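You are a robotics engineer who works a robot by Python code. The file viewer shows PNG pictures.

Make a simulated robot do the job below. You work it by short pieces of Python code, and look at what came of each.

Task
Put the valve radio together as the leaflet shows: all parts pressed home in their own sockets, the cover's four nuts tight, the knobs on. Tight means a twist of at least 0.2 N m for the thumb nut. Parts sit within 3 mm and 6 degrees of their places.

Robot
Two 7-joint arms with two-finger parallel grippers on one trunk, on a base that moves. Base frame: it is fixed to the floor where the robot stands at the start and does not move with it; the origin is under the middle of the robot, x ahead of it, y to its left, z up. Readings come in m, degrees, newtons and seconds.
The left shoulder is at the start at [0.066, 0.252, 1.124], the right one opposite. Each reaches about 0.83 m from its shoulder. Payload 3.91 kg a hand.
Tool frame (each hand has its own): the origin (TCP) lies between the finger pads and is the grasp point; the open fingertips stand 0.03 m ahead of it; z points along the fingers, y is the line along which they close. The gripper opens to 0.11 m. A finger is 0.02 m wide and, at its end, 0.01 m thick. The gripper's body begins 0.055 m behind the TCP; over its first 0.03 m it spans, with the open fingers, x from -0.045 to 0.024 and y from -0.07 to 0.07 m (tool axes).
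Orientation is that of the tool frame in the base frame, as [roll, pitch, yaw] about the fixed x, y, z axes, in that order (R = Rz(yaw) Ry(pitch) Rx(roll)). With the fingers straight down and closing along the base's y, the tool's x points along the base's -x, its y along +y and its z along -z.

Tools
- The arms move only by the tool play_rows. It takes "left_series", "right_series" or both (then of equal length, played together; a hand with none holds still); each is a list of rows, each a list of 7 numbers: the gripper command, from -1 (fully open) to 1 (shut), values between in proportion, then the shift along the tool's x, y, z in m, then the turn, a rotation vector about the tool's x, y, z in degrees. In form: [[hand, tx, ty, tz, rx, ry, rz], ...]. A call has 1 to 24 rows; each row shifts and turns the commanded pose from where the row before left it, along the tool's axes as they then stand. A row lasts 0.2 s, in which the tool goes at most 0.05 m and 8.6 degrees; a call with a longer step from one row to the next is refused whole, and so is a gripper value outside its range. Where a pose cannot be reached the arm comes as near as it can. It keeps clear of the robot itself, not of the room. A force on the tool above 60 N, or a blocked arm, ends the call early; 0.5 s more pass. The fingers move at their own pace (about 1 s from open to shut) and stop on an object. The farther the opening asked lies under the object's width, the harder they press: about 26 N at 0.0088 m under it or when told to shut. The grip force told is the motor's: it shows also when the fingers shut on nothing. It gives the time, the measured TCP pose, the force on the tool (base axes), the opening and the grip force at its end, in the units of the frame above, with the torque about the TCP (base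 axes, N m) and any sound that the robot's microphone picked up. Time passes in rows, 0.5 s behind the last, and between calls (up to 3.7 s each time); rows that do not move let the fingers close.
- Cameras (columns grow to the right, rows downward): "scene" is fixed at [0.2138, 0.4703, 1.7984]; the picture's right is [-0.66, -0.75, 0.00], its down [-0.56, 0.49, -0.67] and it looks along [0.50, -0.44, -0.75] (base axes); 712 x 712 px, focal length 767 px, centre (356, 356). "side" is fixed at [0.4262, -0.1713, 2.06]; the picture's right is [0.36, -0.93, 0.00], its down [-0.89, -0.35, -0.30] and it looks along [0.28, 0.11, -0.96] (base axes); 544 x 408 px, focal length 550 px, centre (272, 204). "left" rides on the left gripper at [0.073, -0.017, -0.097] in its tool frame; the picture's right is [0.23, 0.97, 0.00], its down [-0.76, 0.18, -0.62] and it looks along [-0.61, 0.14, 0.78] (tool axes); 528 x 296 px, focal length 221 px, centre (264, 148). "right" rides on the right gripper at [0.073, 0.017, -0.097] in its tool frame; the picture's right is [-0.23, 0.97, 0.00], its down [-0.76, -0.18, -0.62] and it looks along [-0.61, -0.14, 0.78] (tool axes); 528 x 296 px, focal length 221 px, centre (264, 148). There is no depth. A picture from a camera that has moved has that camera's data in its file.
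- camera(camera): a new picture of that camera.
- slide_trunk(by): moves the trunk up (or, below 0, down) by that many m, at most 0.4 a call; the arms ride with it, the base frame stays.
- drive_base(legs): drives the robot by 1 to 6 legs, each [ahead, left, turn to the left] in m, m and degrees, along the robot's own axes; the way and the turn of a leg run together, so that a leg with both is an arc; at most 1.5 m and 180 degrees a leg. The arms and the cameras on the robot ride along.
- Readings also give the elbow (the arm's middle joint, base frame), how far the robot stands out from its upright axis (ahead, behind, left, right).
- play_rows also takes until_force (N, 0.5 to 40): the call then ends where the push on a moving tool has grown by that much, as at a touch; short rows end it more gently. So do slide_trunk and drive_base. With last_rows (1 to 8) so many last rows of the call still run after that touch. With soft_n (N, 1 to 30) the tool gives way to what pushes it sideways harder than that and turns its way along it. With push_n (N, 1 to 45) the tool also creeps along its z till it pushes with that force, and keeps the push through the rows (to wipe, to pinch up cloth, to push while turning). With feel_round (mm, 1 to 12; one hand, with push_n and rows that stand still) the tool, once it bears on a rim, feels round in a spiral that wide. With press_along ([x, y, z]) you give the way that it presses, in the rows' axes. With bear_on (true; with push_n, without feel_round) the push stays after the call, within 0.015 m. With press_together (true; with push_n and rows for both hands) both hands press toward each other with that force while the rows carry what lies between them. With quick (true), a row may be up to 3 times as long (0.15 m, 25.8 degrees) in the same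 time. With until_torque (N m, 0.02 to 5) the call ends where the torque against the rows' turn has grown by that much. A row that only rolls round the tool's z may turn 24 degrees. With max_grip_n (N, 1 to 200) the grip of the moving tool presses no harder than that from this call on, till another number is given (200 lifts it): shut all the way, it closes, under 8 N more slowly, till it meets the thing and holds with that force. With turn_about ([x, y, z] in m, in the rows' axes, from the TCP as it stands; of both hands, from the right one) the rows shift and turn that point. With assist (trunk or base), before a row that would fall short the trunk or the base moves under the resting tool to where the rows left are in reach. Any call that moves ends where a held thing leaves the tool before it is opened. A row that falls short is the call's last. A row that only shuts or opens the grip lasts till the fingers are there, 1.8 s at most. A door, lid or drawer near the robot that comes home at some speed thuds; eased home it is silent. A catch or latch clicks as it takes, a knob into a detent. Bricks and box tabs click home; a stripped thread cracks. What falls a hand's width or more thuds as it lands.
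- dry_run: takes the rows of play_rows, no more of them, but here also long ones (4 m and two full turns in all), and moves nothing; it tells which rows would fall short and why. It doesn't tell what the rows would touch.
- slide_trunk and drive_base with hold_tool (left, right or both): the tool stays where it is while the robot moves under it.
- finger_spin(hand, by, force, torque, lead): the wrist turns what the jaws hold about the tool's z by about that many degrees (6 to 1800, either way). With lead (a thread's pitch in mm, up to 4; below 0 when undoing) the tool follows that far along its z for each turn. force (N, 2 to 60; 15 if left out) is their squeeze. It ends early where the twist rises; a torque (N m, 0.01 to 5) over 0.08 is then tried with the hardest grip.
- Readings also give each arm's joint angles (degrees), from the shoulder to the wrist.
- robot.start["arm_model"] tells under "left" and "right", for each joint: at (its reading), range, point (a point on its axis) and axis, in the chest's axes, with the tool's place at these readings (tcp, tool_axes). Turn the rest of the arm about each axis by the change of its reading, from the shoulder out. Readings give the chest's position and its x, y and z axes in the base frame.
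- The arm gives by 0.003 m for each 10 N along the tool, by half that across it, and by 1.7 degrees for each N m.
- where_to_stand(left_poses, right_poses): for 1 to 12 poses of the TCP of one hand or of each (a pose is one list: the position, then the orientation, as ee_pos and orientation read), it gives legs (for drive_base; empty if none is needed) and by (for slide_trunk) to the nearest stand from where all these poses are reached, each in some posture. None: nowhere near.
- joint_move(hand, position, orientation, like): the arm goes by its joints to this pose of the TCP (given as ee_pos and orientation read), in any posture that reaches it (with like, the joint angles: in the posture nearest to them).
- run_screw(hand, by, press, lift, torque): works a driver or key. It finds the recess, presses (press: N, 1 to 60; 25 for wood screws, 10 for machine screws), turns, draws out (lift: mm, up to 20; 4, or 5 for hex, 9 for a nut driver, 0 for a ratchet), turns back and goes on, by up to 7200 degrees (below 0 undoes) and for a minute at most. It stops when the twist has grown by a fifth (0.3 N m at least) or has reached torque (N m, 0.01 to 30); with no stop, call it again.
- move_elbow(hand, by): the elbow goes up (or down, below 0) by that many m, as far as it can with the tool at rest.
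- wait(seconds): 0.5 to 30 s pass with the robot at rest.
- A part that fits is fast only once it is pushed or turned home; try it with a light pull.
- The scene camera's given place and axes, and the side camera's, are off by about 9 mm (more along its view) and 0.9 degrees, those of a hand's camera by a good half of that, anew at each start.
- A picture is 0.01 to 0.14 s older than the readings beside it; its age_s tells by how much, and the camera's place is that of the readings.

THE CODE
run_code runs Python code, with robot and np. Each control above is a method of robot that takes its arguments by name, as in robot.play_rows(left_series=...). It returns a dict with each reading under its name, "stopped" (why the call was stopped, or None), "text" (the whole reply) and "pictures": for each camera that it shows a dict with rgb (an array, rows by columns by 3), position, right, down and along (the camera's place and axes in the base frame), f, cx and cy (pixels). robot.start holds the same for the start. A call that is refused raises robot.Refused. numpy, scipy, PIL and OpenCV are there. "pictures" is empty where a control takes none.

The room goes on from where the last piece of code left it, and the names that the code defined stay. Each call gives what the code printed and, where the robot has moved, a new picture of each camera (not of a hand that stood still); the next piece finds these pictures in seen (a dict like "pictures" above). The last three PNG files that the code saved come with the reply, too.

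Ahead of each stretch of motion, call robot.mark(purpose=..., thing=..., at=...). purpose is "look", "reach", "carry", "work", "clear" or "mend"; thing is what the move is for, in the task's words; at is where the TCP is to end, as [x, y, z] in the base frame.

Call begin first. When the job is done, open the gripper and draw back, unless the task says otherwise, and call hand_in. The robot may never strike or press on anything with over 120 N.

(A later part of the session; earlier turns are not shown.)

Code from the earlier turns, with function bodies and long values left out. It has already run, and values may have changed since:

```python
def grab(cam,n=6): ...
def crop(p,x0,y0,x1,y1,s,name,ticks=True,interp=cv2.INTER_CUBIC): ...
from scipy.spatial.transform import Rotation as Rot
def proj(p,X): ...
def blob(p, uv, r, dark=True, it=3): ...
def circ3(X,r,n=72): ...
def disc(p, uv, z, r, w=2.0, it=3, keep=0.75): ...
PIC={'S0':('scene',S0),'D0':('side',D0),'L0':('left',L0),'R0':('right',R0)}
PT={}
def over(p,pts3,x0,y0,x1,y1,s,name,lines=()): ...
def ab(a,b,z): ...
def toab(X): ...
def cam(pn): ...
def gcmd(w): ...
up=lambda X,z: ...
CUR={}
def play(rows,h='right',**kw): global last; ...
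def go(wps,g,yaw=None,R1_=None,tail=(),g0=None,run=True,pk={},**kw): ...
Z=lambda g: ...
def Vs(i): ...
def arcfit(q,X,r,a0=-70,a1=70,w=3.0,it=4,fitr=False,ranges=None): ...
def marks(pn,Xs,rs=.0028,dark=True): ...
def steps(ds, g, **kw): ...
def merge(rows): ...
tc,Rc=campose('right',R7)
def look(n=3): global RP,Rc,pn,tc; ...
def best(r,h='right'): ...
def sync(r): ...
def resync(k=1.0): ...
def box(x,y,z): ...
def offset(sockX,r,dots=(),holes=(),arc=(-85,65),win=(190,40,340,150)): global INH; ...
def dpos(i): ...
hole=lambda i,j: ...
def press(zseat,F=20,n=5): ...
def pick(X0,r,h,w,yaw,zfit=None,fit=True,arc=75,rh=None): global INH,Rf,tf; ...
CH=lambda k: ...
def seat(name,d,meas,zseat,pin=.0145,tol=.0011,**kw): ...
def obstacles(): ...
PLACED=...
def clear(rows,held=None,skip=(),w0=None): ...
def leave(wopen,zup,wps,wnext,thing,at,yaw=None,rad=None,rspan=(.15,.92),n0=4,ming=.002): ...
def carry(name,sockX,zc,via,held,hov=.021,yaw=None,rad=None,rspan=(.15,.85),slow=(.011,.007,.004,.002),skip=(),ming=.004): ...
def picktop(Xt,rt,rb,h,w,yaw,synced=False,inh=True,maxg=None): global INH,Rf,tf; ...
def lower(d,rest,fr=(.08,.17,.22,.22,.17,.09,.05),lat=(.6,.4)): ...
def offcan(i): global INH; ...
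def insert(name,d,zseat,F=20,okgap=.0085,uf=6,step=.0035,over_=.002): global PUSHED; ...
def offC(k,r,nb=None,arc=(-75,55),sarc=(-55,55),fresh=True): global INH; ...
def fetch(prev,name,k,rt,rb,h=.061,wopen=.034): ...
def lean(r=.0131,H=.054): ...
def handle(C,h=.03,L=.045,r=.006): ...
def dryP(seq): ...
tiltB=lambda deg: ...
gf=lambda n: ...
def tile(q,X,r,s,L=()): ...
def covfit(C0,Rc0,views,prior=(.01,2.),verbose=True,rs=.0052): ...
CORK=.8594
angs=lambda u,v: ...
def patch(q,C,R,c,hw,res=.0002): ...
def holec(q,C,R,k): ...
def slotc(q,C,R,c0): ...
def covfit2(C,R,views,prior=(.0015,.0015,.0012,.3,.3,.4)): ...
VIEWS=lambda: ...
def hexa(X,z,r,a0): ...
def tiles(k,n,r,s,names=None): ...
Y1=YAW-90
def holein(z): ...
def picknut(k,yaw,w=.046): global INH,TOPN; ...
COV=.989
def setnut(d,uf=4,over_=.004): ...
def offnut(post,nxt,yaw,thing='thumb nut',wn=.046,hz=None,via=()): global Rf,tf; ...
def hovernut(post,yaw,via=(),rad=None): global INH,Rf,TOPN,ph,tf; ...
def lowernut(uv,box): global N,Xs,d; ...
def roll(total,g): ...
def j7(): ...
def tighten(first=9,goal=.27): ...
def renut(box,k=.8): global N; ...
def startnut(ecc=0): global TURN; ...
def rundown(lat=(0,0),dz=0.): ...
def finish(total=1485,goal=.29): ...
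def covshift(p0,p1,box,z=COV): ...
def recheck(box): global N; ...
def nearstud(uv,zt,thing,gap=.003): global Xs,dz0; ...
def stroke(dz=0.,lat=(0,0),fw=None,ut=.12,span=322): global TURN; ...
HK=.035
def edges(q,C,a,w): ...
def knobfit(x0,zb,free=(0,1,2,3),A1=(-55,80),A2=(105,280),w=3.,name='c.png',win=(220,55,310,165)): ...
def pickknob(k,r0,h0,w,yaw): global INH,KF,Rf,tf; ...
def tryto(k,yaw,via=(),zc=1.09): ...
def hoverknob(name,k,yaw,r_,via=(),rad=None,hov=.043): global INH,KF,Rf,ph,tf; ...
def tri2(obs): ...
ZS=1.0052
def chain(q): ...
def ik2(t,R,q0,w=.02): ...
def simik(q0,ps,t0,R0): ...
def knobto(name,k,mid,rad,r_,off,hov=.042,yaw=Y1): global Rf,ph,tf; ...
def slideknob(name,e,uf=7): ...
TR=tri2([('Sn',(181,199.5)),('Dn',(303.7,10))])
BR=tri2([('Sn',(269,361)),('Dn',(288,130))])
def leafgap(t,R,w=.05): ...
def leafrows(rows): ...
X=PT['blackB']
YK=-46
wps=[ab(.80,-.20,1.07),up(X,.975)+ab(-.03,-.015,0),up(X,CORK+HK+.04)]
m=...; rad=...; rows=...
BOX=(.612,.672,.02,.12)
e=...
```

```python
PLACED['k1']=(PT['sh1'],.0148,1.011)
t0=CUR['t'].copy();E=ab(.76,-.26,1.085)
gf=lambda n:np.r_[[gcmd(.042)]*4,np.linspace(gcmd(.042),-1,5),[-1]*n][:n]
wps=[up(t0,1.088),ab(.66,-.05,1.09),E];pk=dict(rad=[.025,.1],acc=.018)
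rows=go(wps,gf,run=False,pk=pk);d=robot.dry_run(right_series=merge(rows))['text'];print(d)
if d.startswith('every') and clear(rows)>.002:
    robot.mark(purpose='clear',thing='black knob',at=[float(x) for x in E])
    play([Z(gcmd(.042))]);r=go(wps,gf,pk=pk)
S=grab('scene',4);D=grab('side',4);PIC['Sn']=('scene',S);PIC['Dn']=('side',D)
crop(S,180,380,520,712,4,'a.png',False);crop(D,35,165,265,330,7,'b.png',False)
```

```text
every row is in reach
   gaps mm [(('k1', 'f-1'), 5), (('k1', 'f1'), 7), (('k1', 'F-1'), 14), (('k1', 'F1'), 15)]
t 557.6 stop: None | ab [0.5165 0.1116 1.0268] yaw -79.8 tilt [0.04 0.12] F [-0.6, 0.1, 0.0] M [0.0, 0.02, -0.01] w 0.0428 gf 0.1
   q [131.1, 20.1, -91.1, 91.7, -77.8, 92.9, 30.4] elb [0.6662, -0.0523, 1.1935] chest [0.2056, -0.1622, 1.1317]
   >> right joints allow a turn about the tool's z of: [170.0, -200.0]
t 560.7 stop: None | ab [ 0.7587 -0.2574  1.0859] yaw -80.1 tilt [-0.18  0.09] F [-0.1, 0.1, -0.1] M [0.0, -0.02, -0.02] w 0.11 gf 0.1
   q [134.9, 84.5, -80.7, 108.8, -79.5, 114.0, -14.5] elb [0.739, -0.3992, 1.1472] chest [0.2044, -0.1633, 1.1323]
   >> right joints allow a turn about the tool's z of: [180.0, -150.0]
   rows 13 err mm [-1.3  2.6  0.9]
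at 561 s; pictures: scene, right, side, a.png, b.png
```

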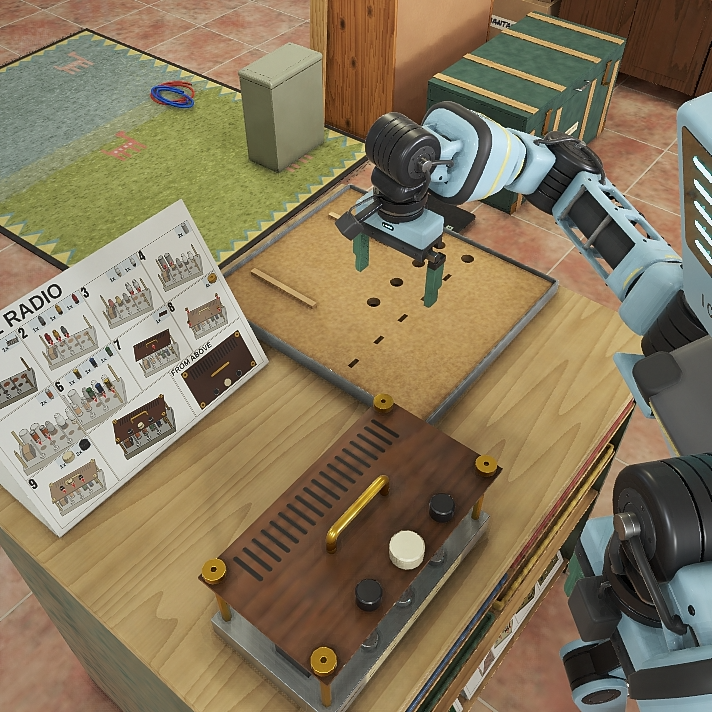

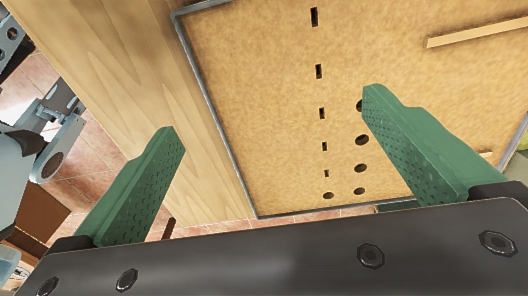

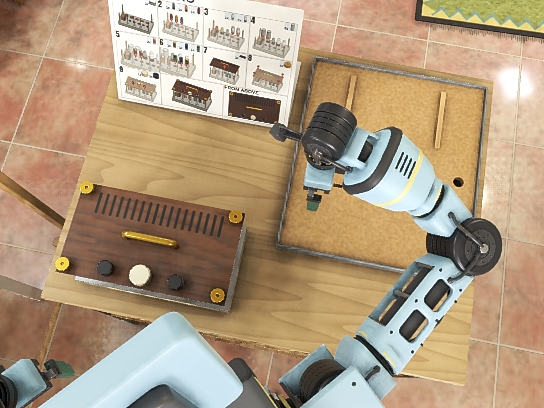

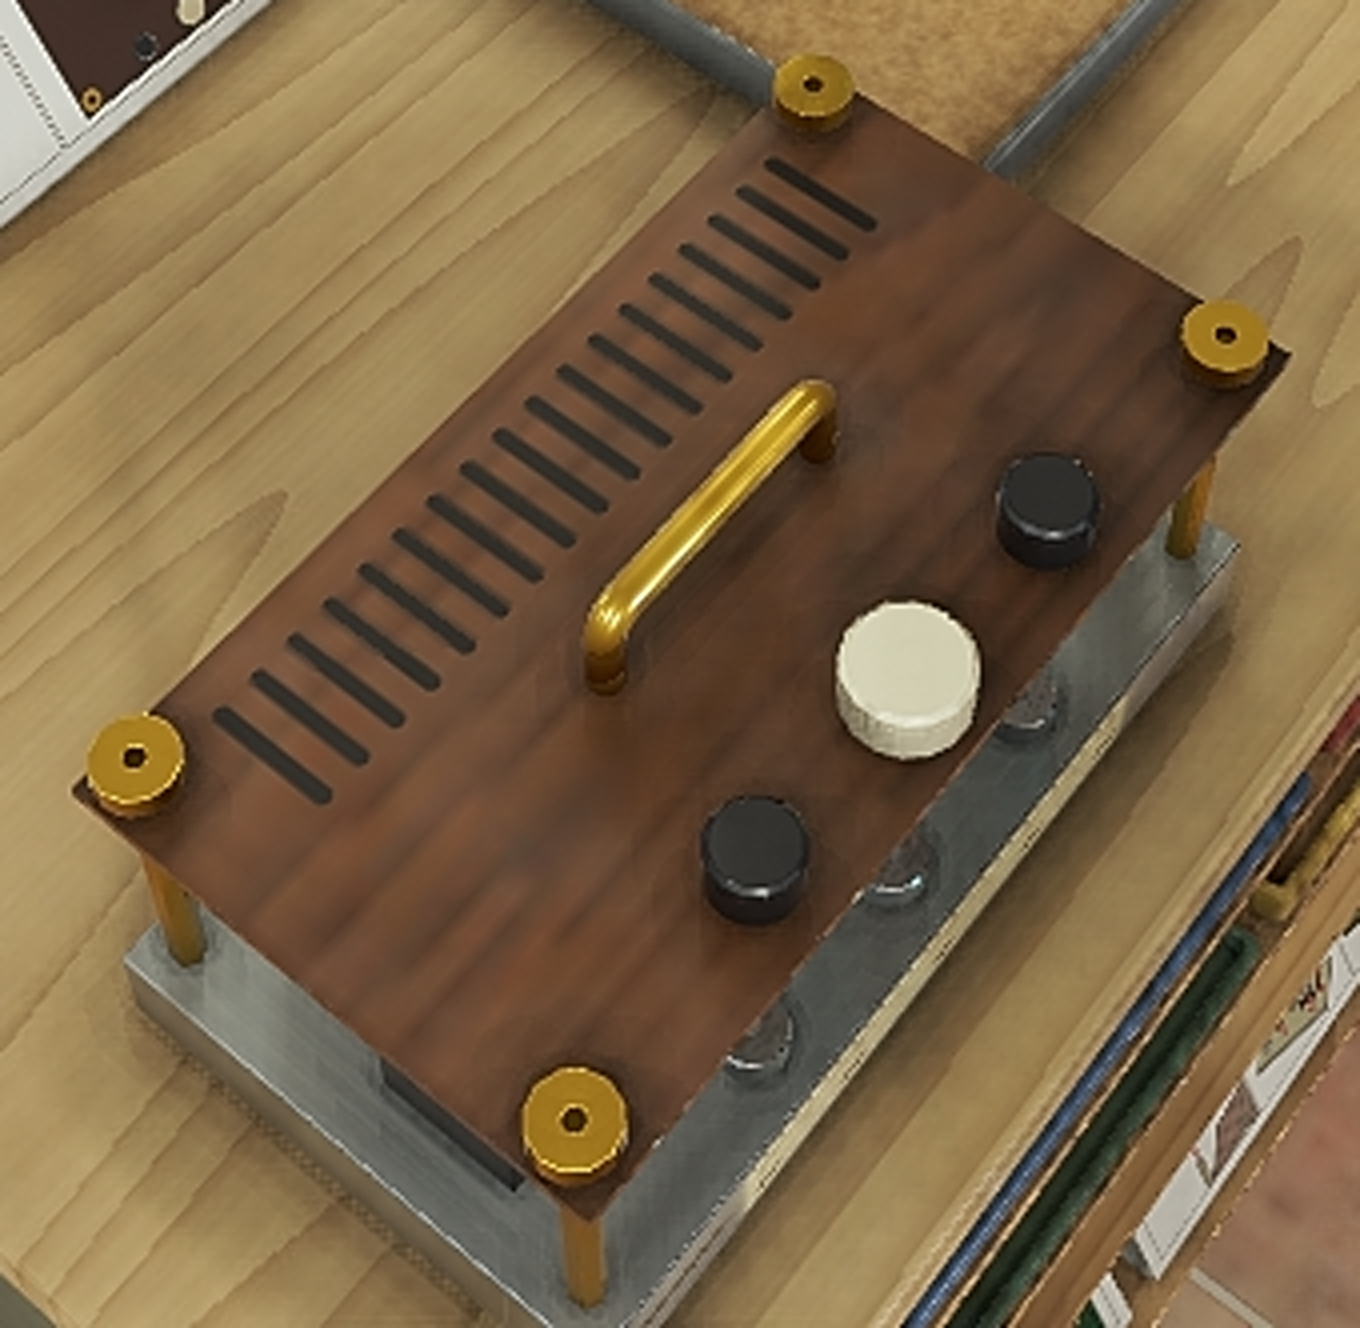

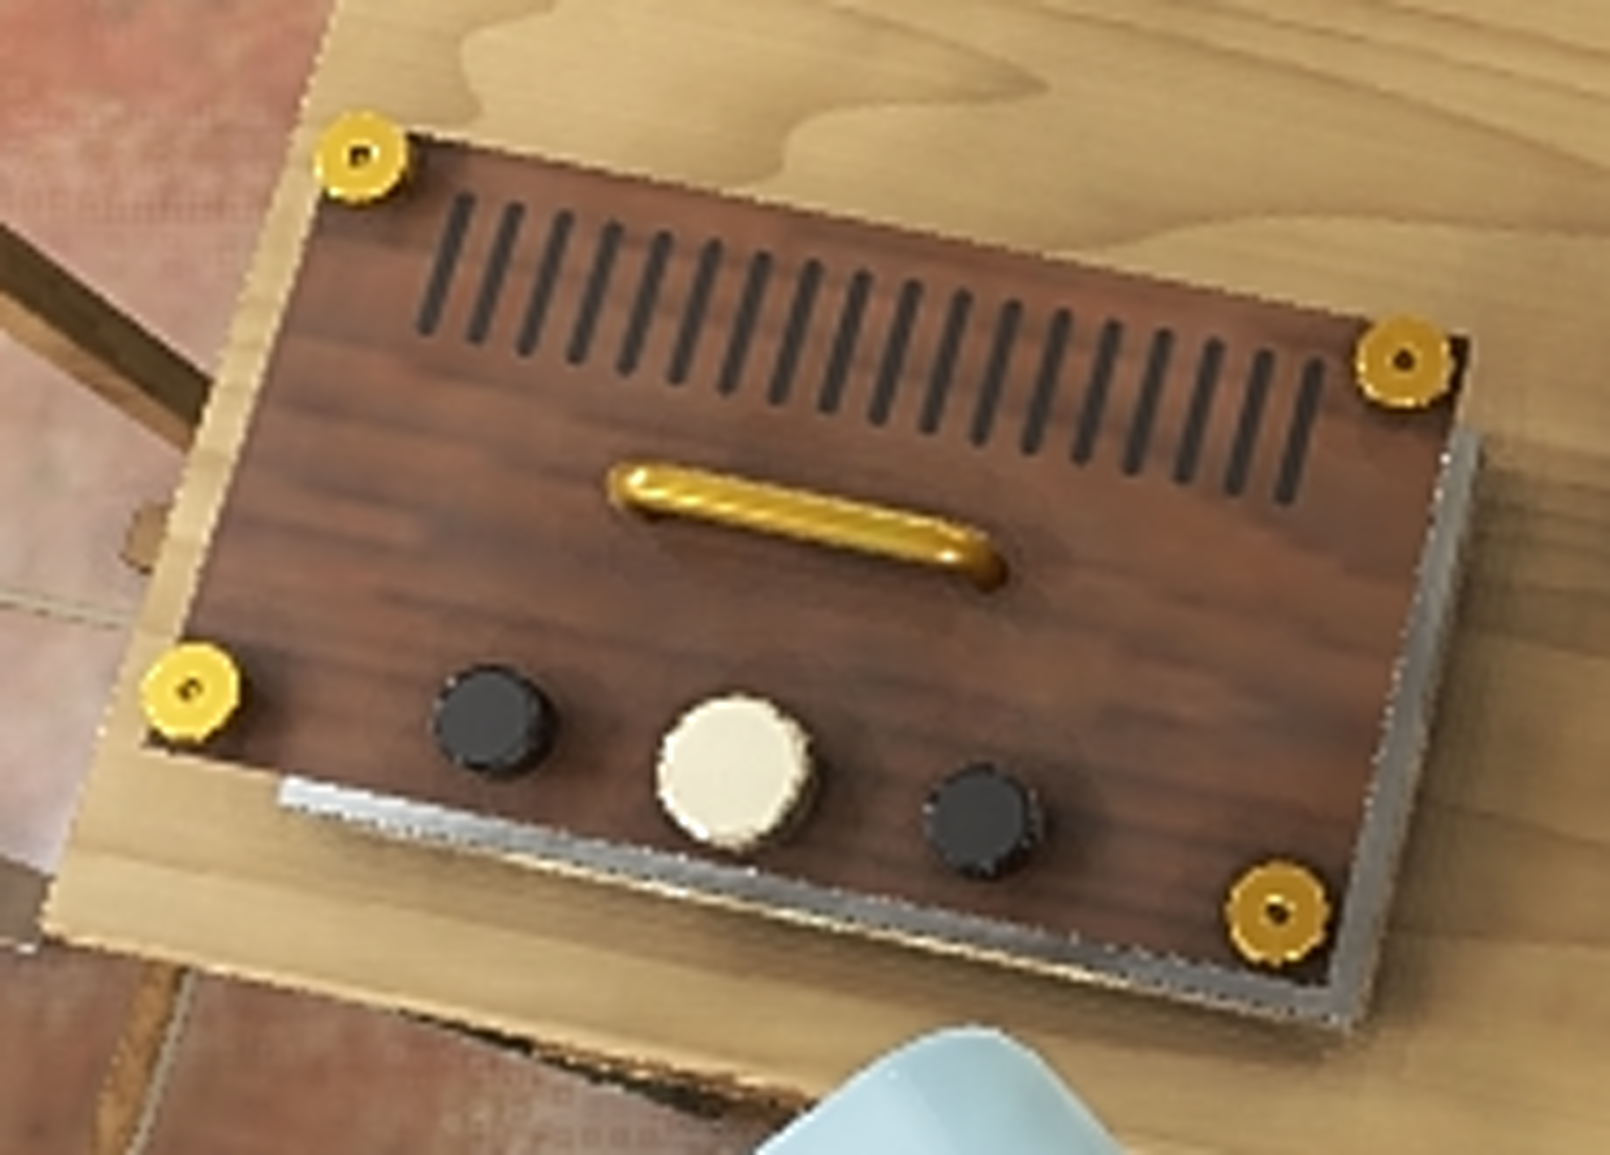

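```python
for k in('postFL','postFR','postNL','postNR'):
    X=up(PT[k],1.0022);o=[(n,blob(cam(n),proj(cam(n),X),r_,True,5)) for n,r_ in(('Sn',3.8),('Dn',2.4))];Y=tri2(o);print(k,np.round(toab(Y),4),'off mm',np.round(toab(Y-X)*1e3,1))
for k,r_ in(('sh1',.0147),('sh2',.0198),('sh3',.0147)):
    X=up(PT[k],COV+.002+.019);o=[(n,disc(cam(n),proj(cam(n),X),X[2],r_-.0012,w=2)[0]) for n in('Sn','Dn')];Y=tri2(o);print(k,np.round(toab(Y),4),'off mm',np.round(toab(Y-X)*1e3,1))
TR2=blob
over(cam('Sn'),[TR,BR]+[PT[k] for k in('cornerFL','cornerNL','cornerNR')],150,180,560,712,3,'a.png',[circ3(up(PT[k],COV+.021),r_) for k,r_ in(('sh1',.0125),('sh2',.018),('sh3',.0125))]+[circ3(up(PT[k],1.0022),.013) for k in('postFL','postFR','postNL','postNR')])
```

```text
postFL [0.6672 0.1974 1.0024] off mm [0.3 0.8 0.2]
postFR [ 0.6679 -0.1124  1.0017] off mm [-0.4  0.4 -0.5]
postNL [0.5075 0.1973 1.0028] off mm [-0.4  0.8  0.6]
postNR [ 0.508  -0.1127  1.0019] off mm [-0.   0.3 -0.3]
sh1 [0.5159 0.1123 1.008 ] off mm [ 0.3  0.8 -2. ]
sh2 [0.5156 0.0425 1.0081] off mm [-0.1  0.5 -1.9]
sh3 [ 0.5161 -0.0267  1.0096] off mm [ 0.5  0.9 -0.4]
at 561 s; pictures: a.png
```

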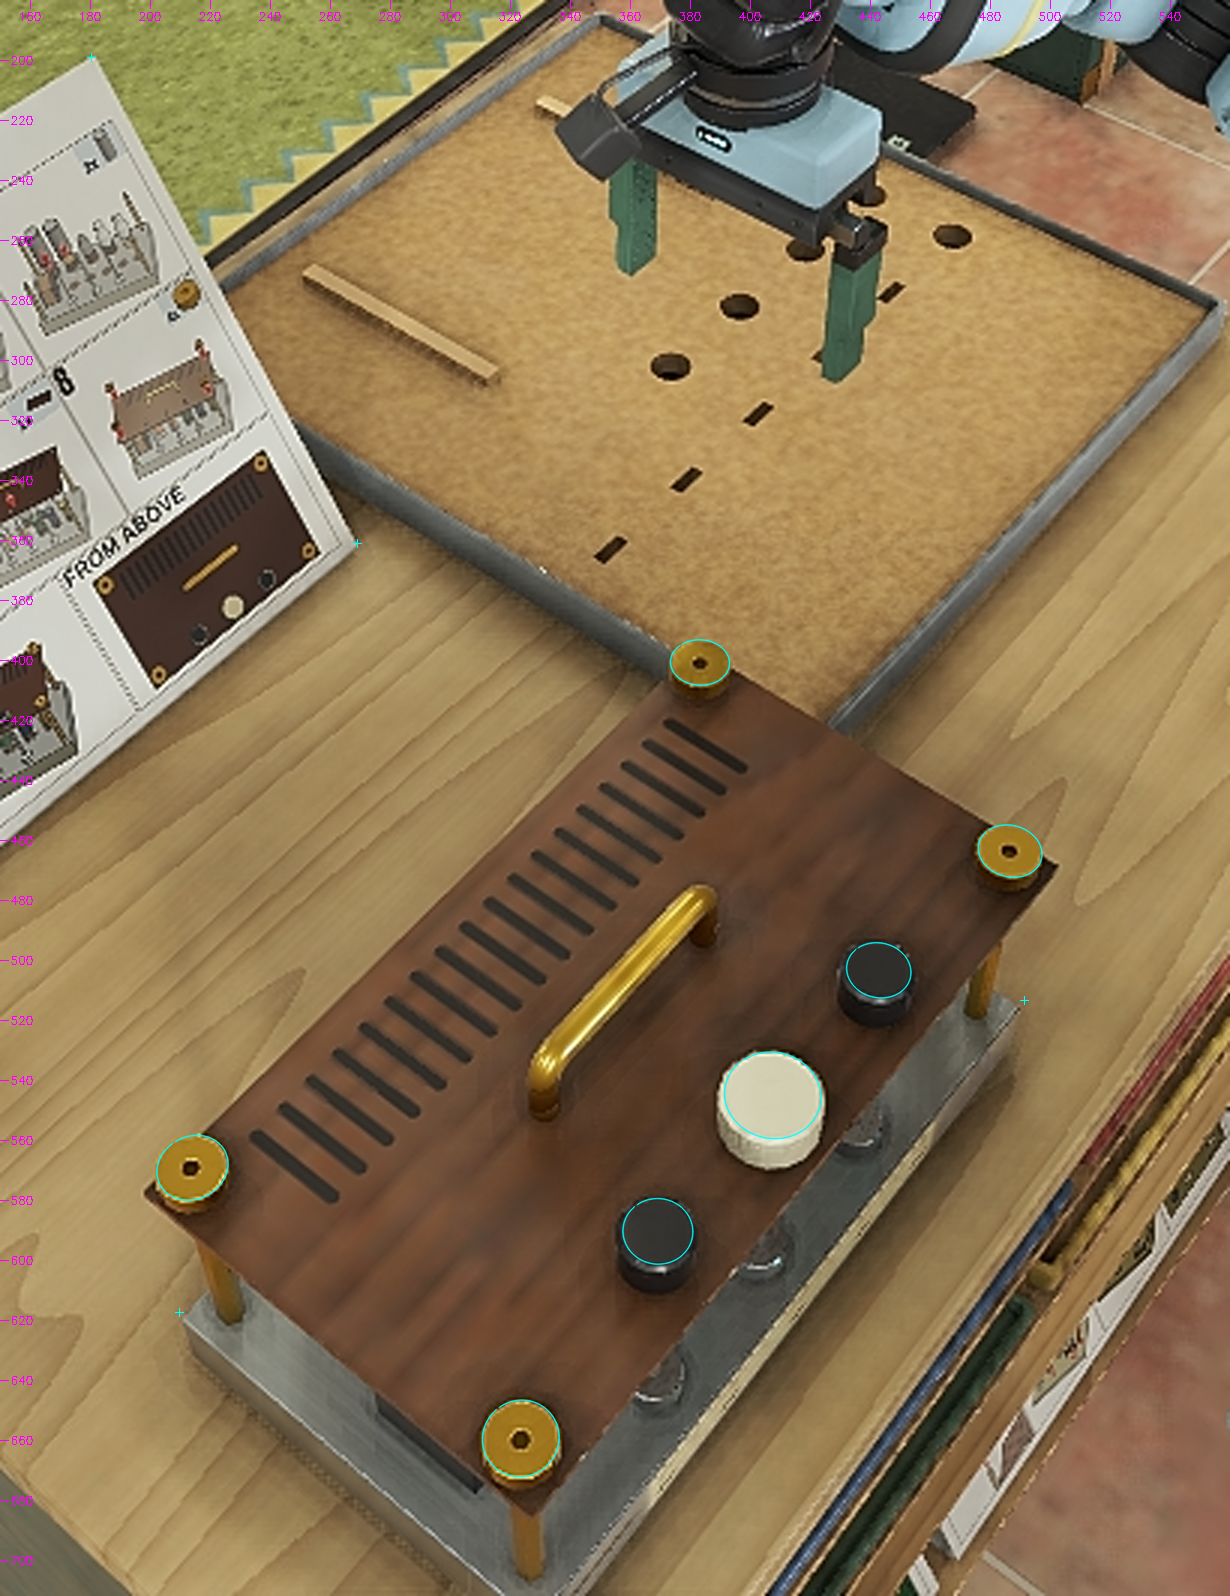

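Request:
hand_in()

```text
Handed in.
```

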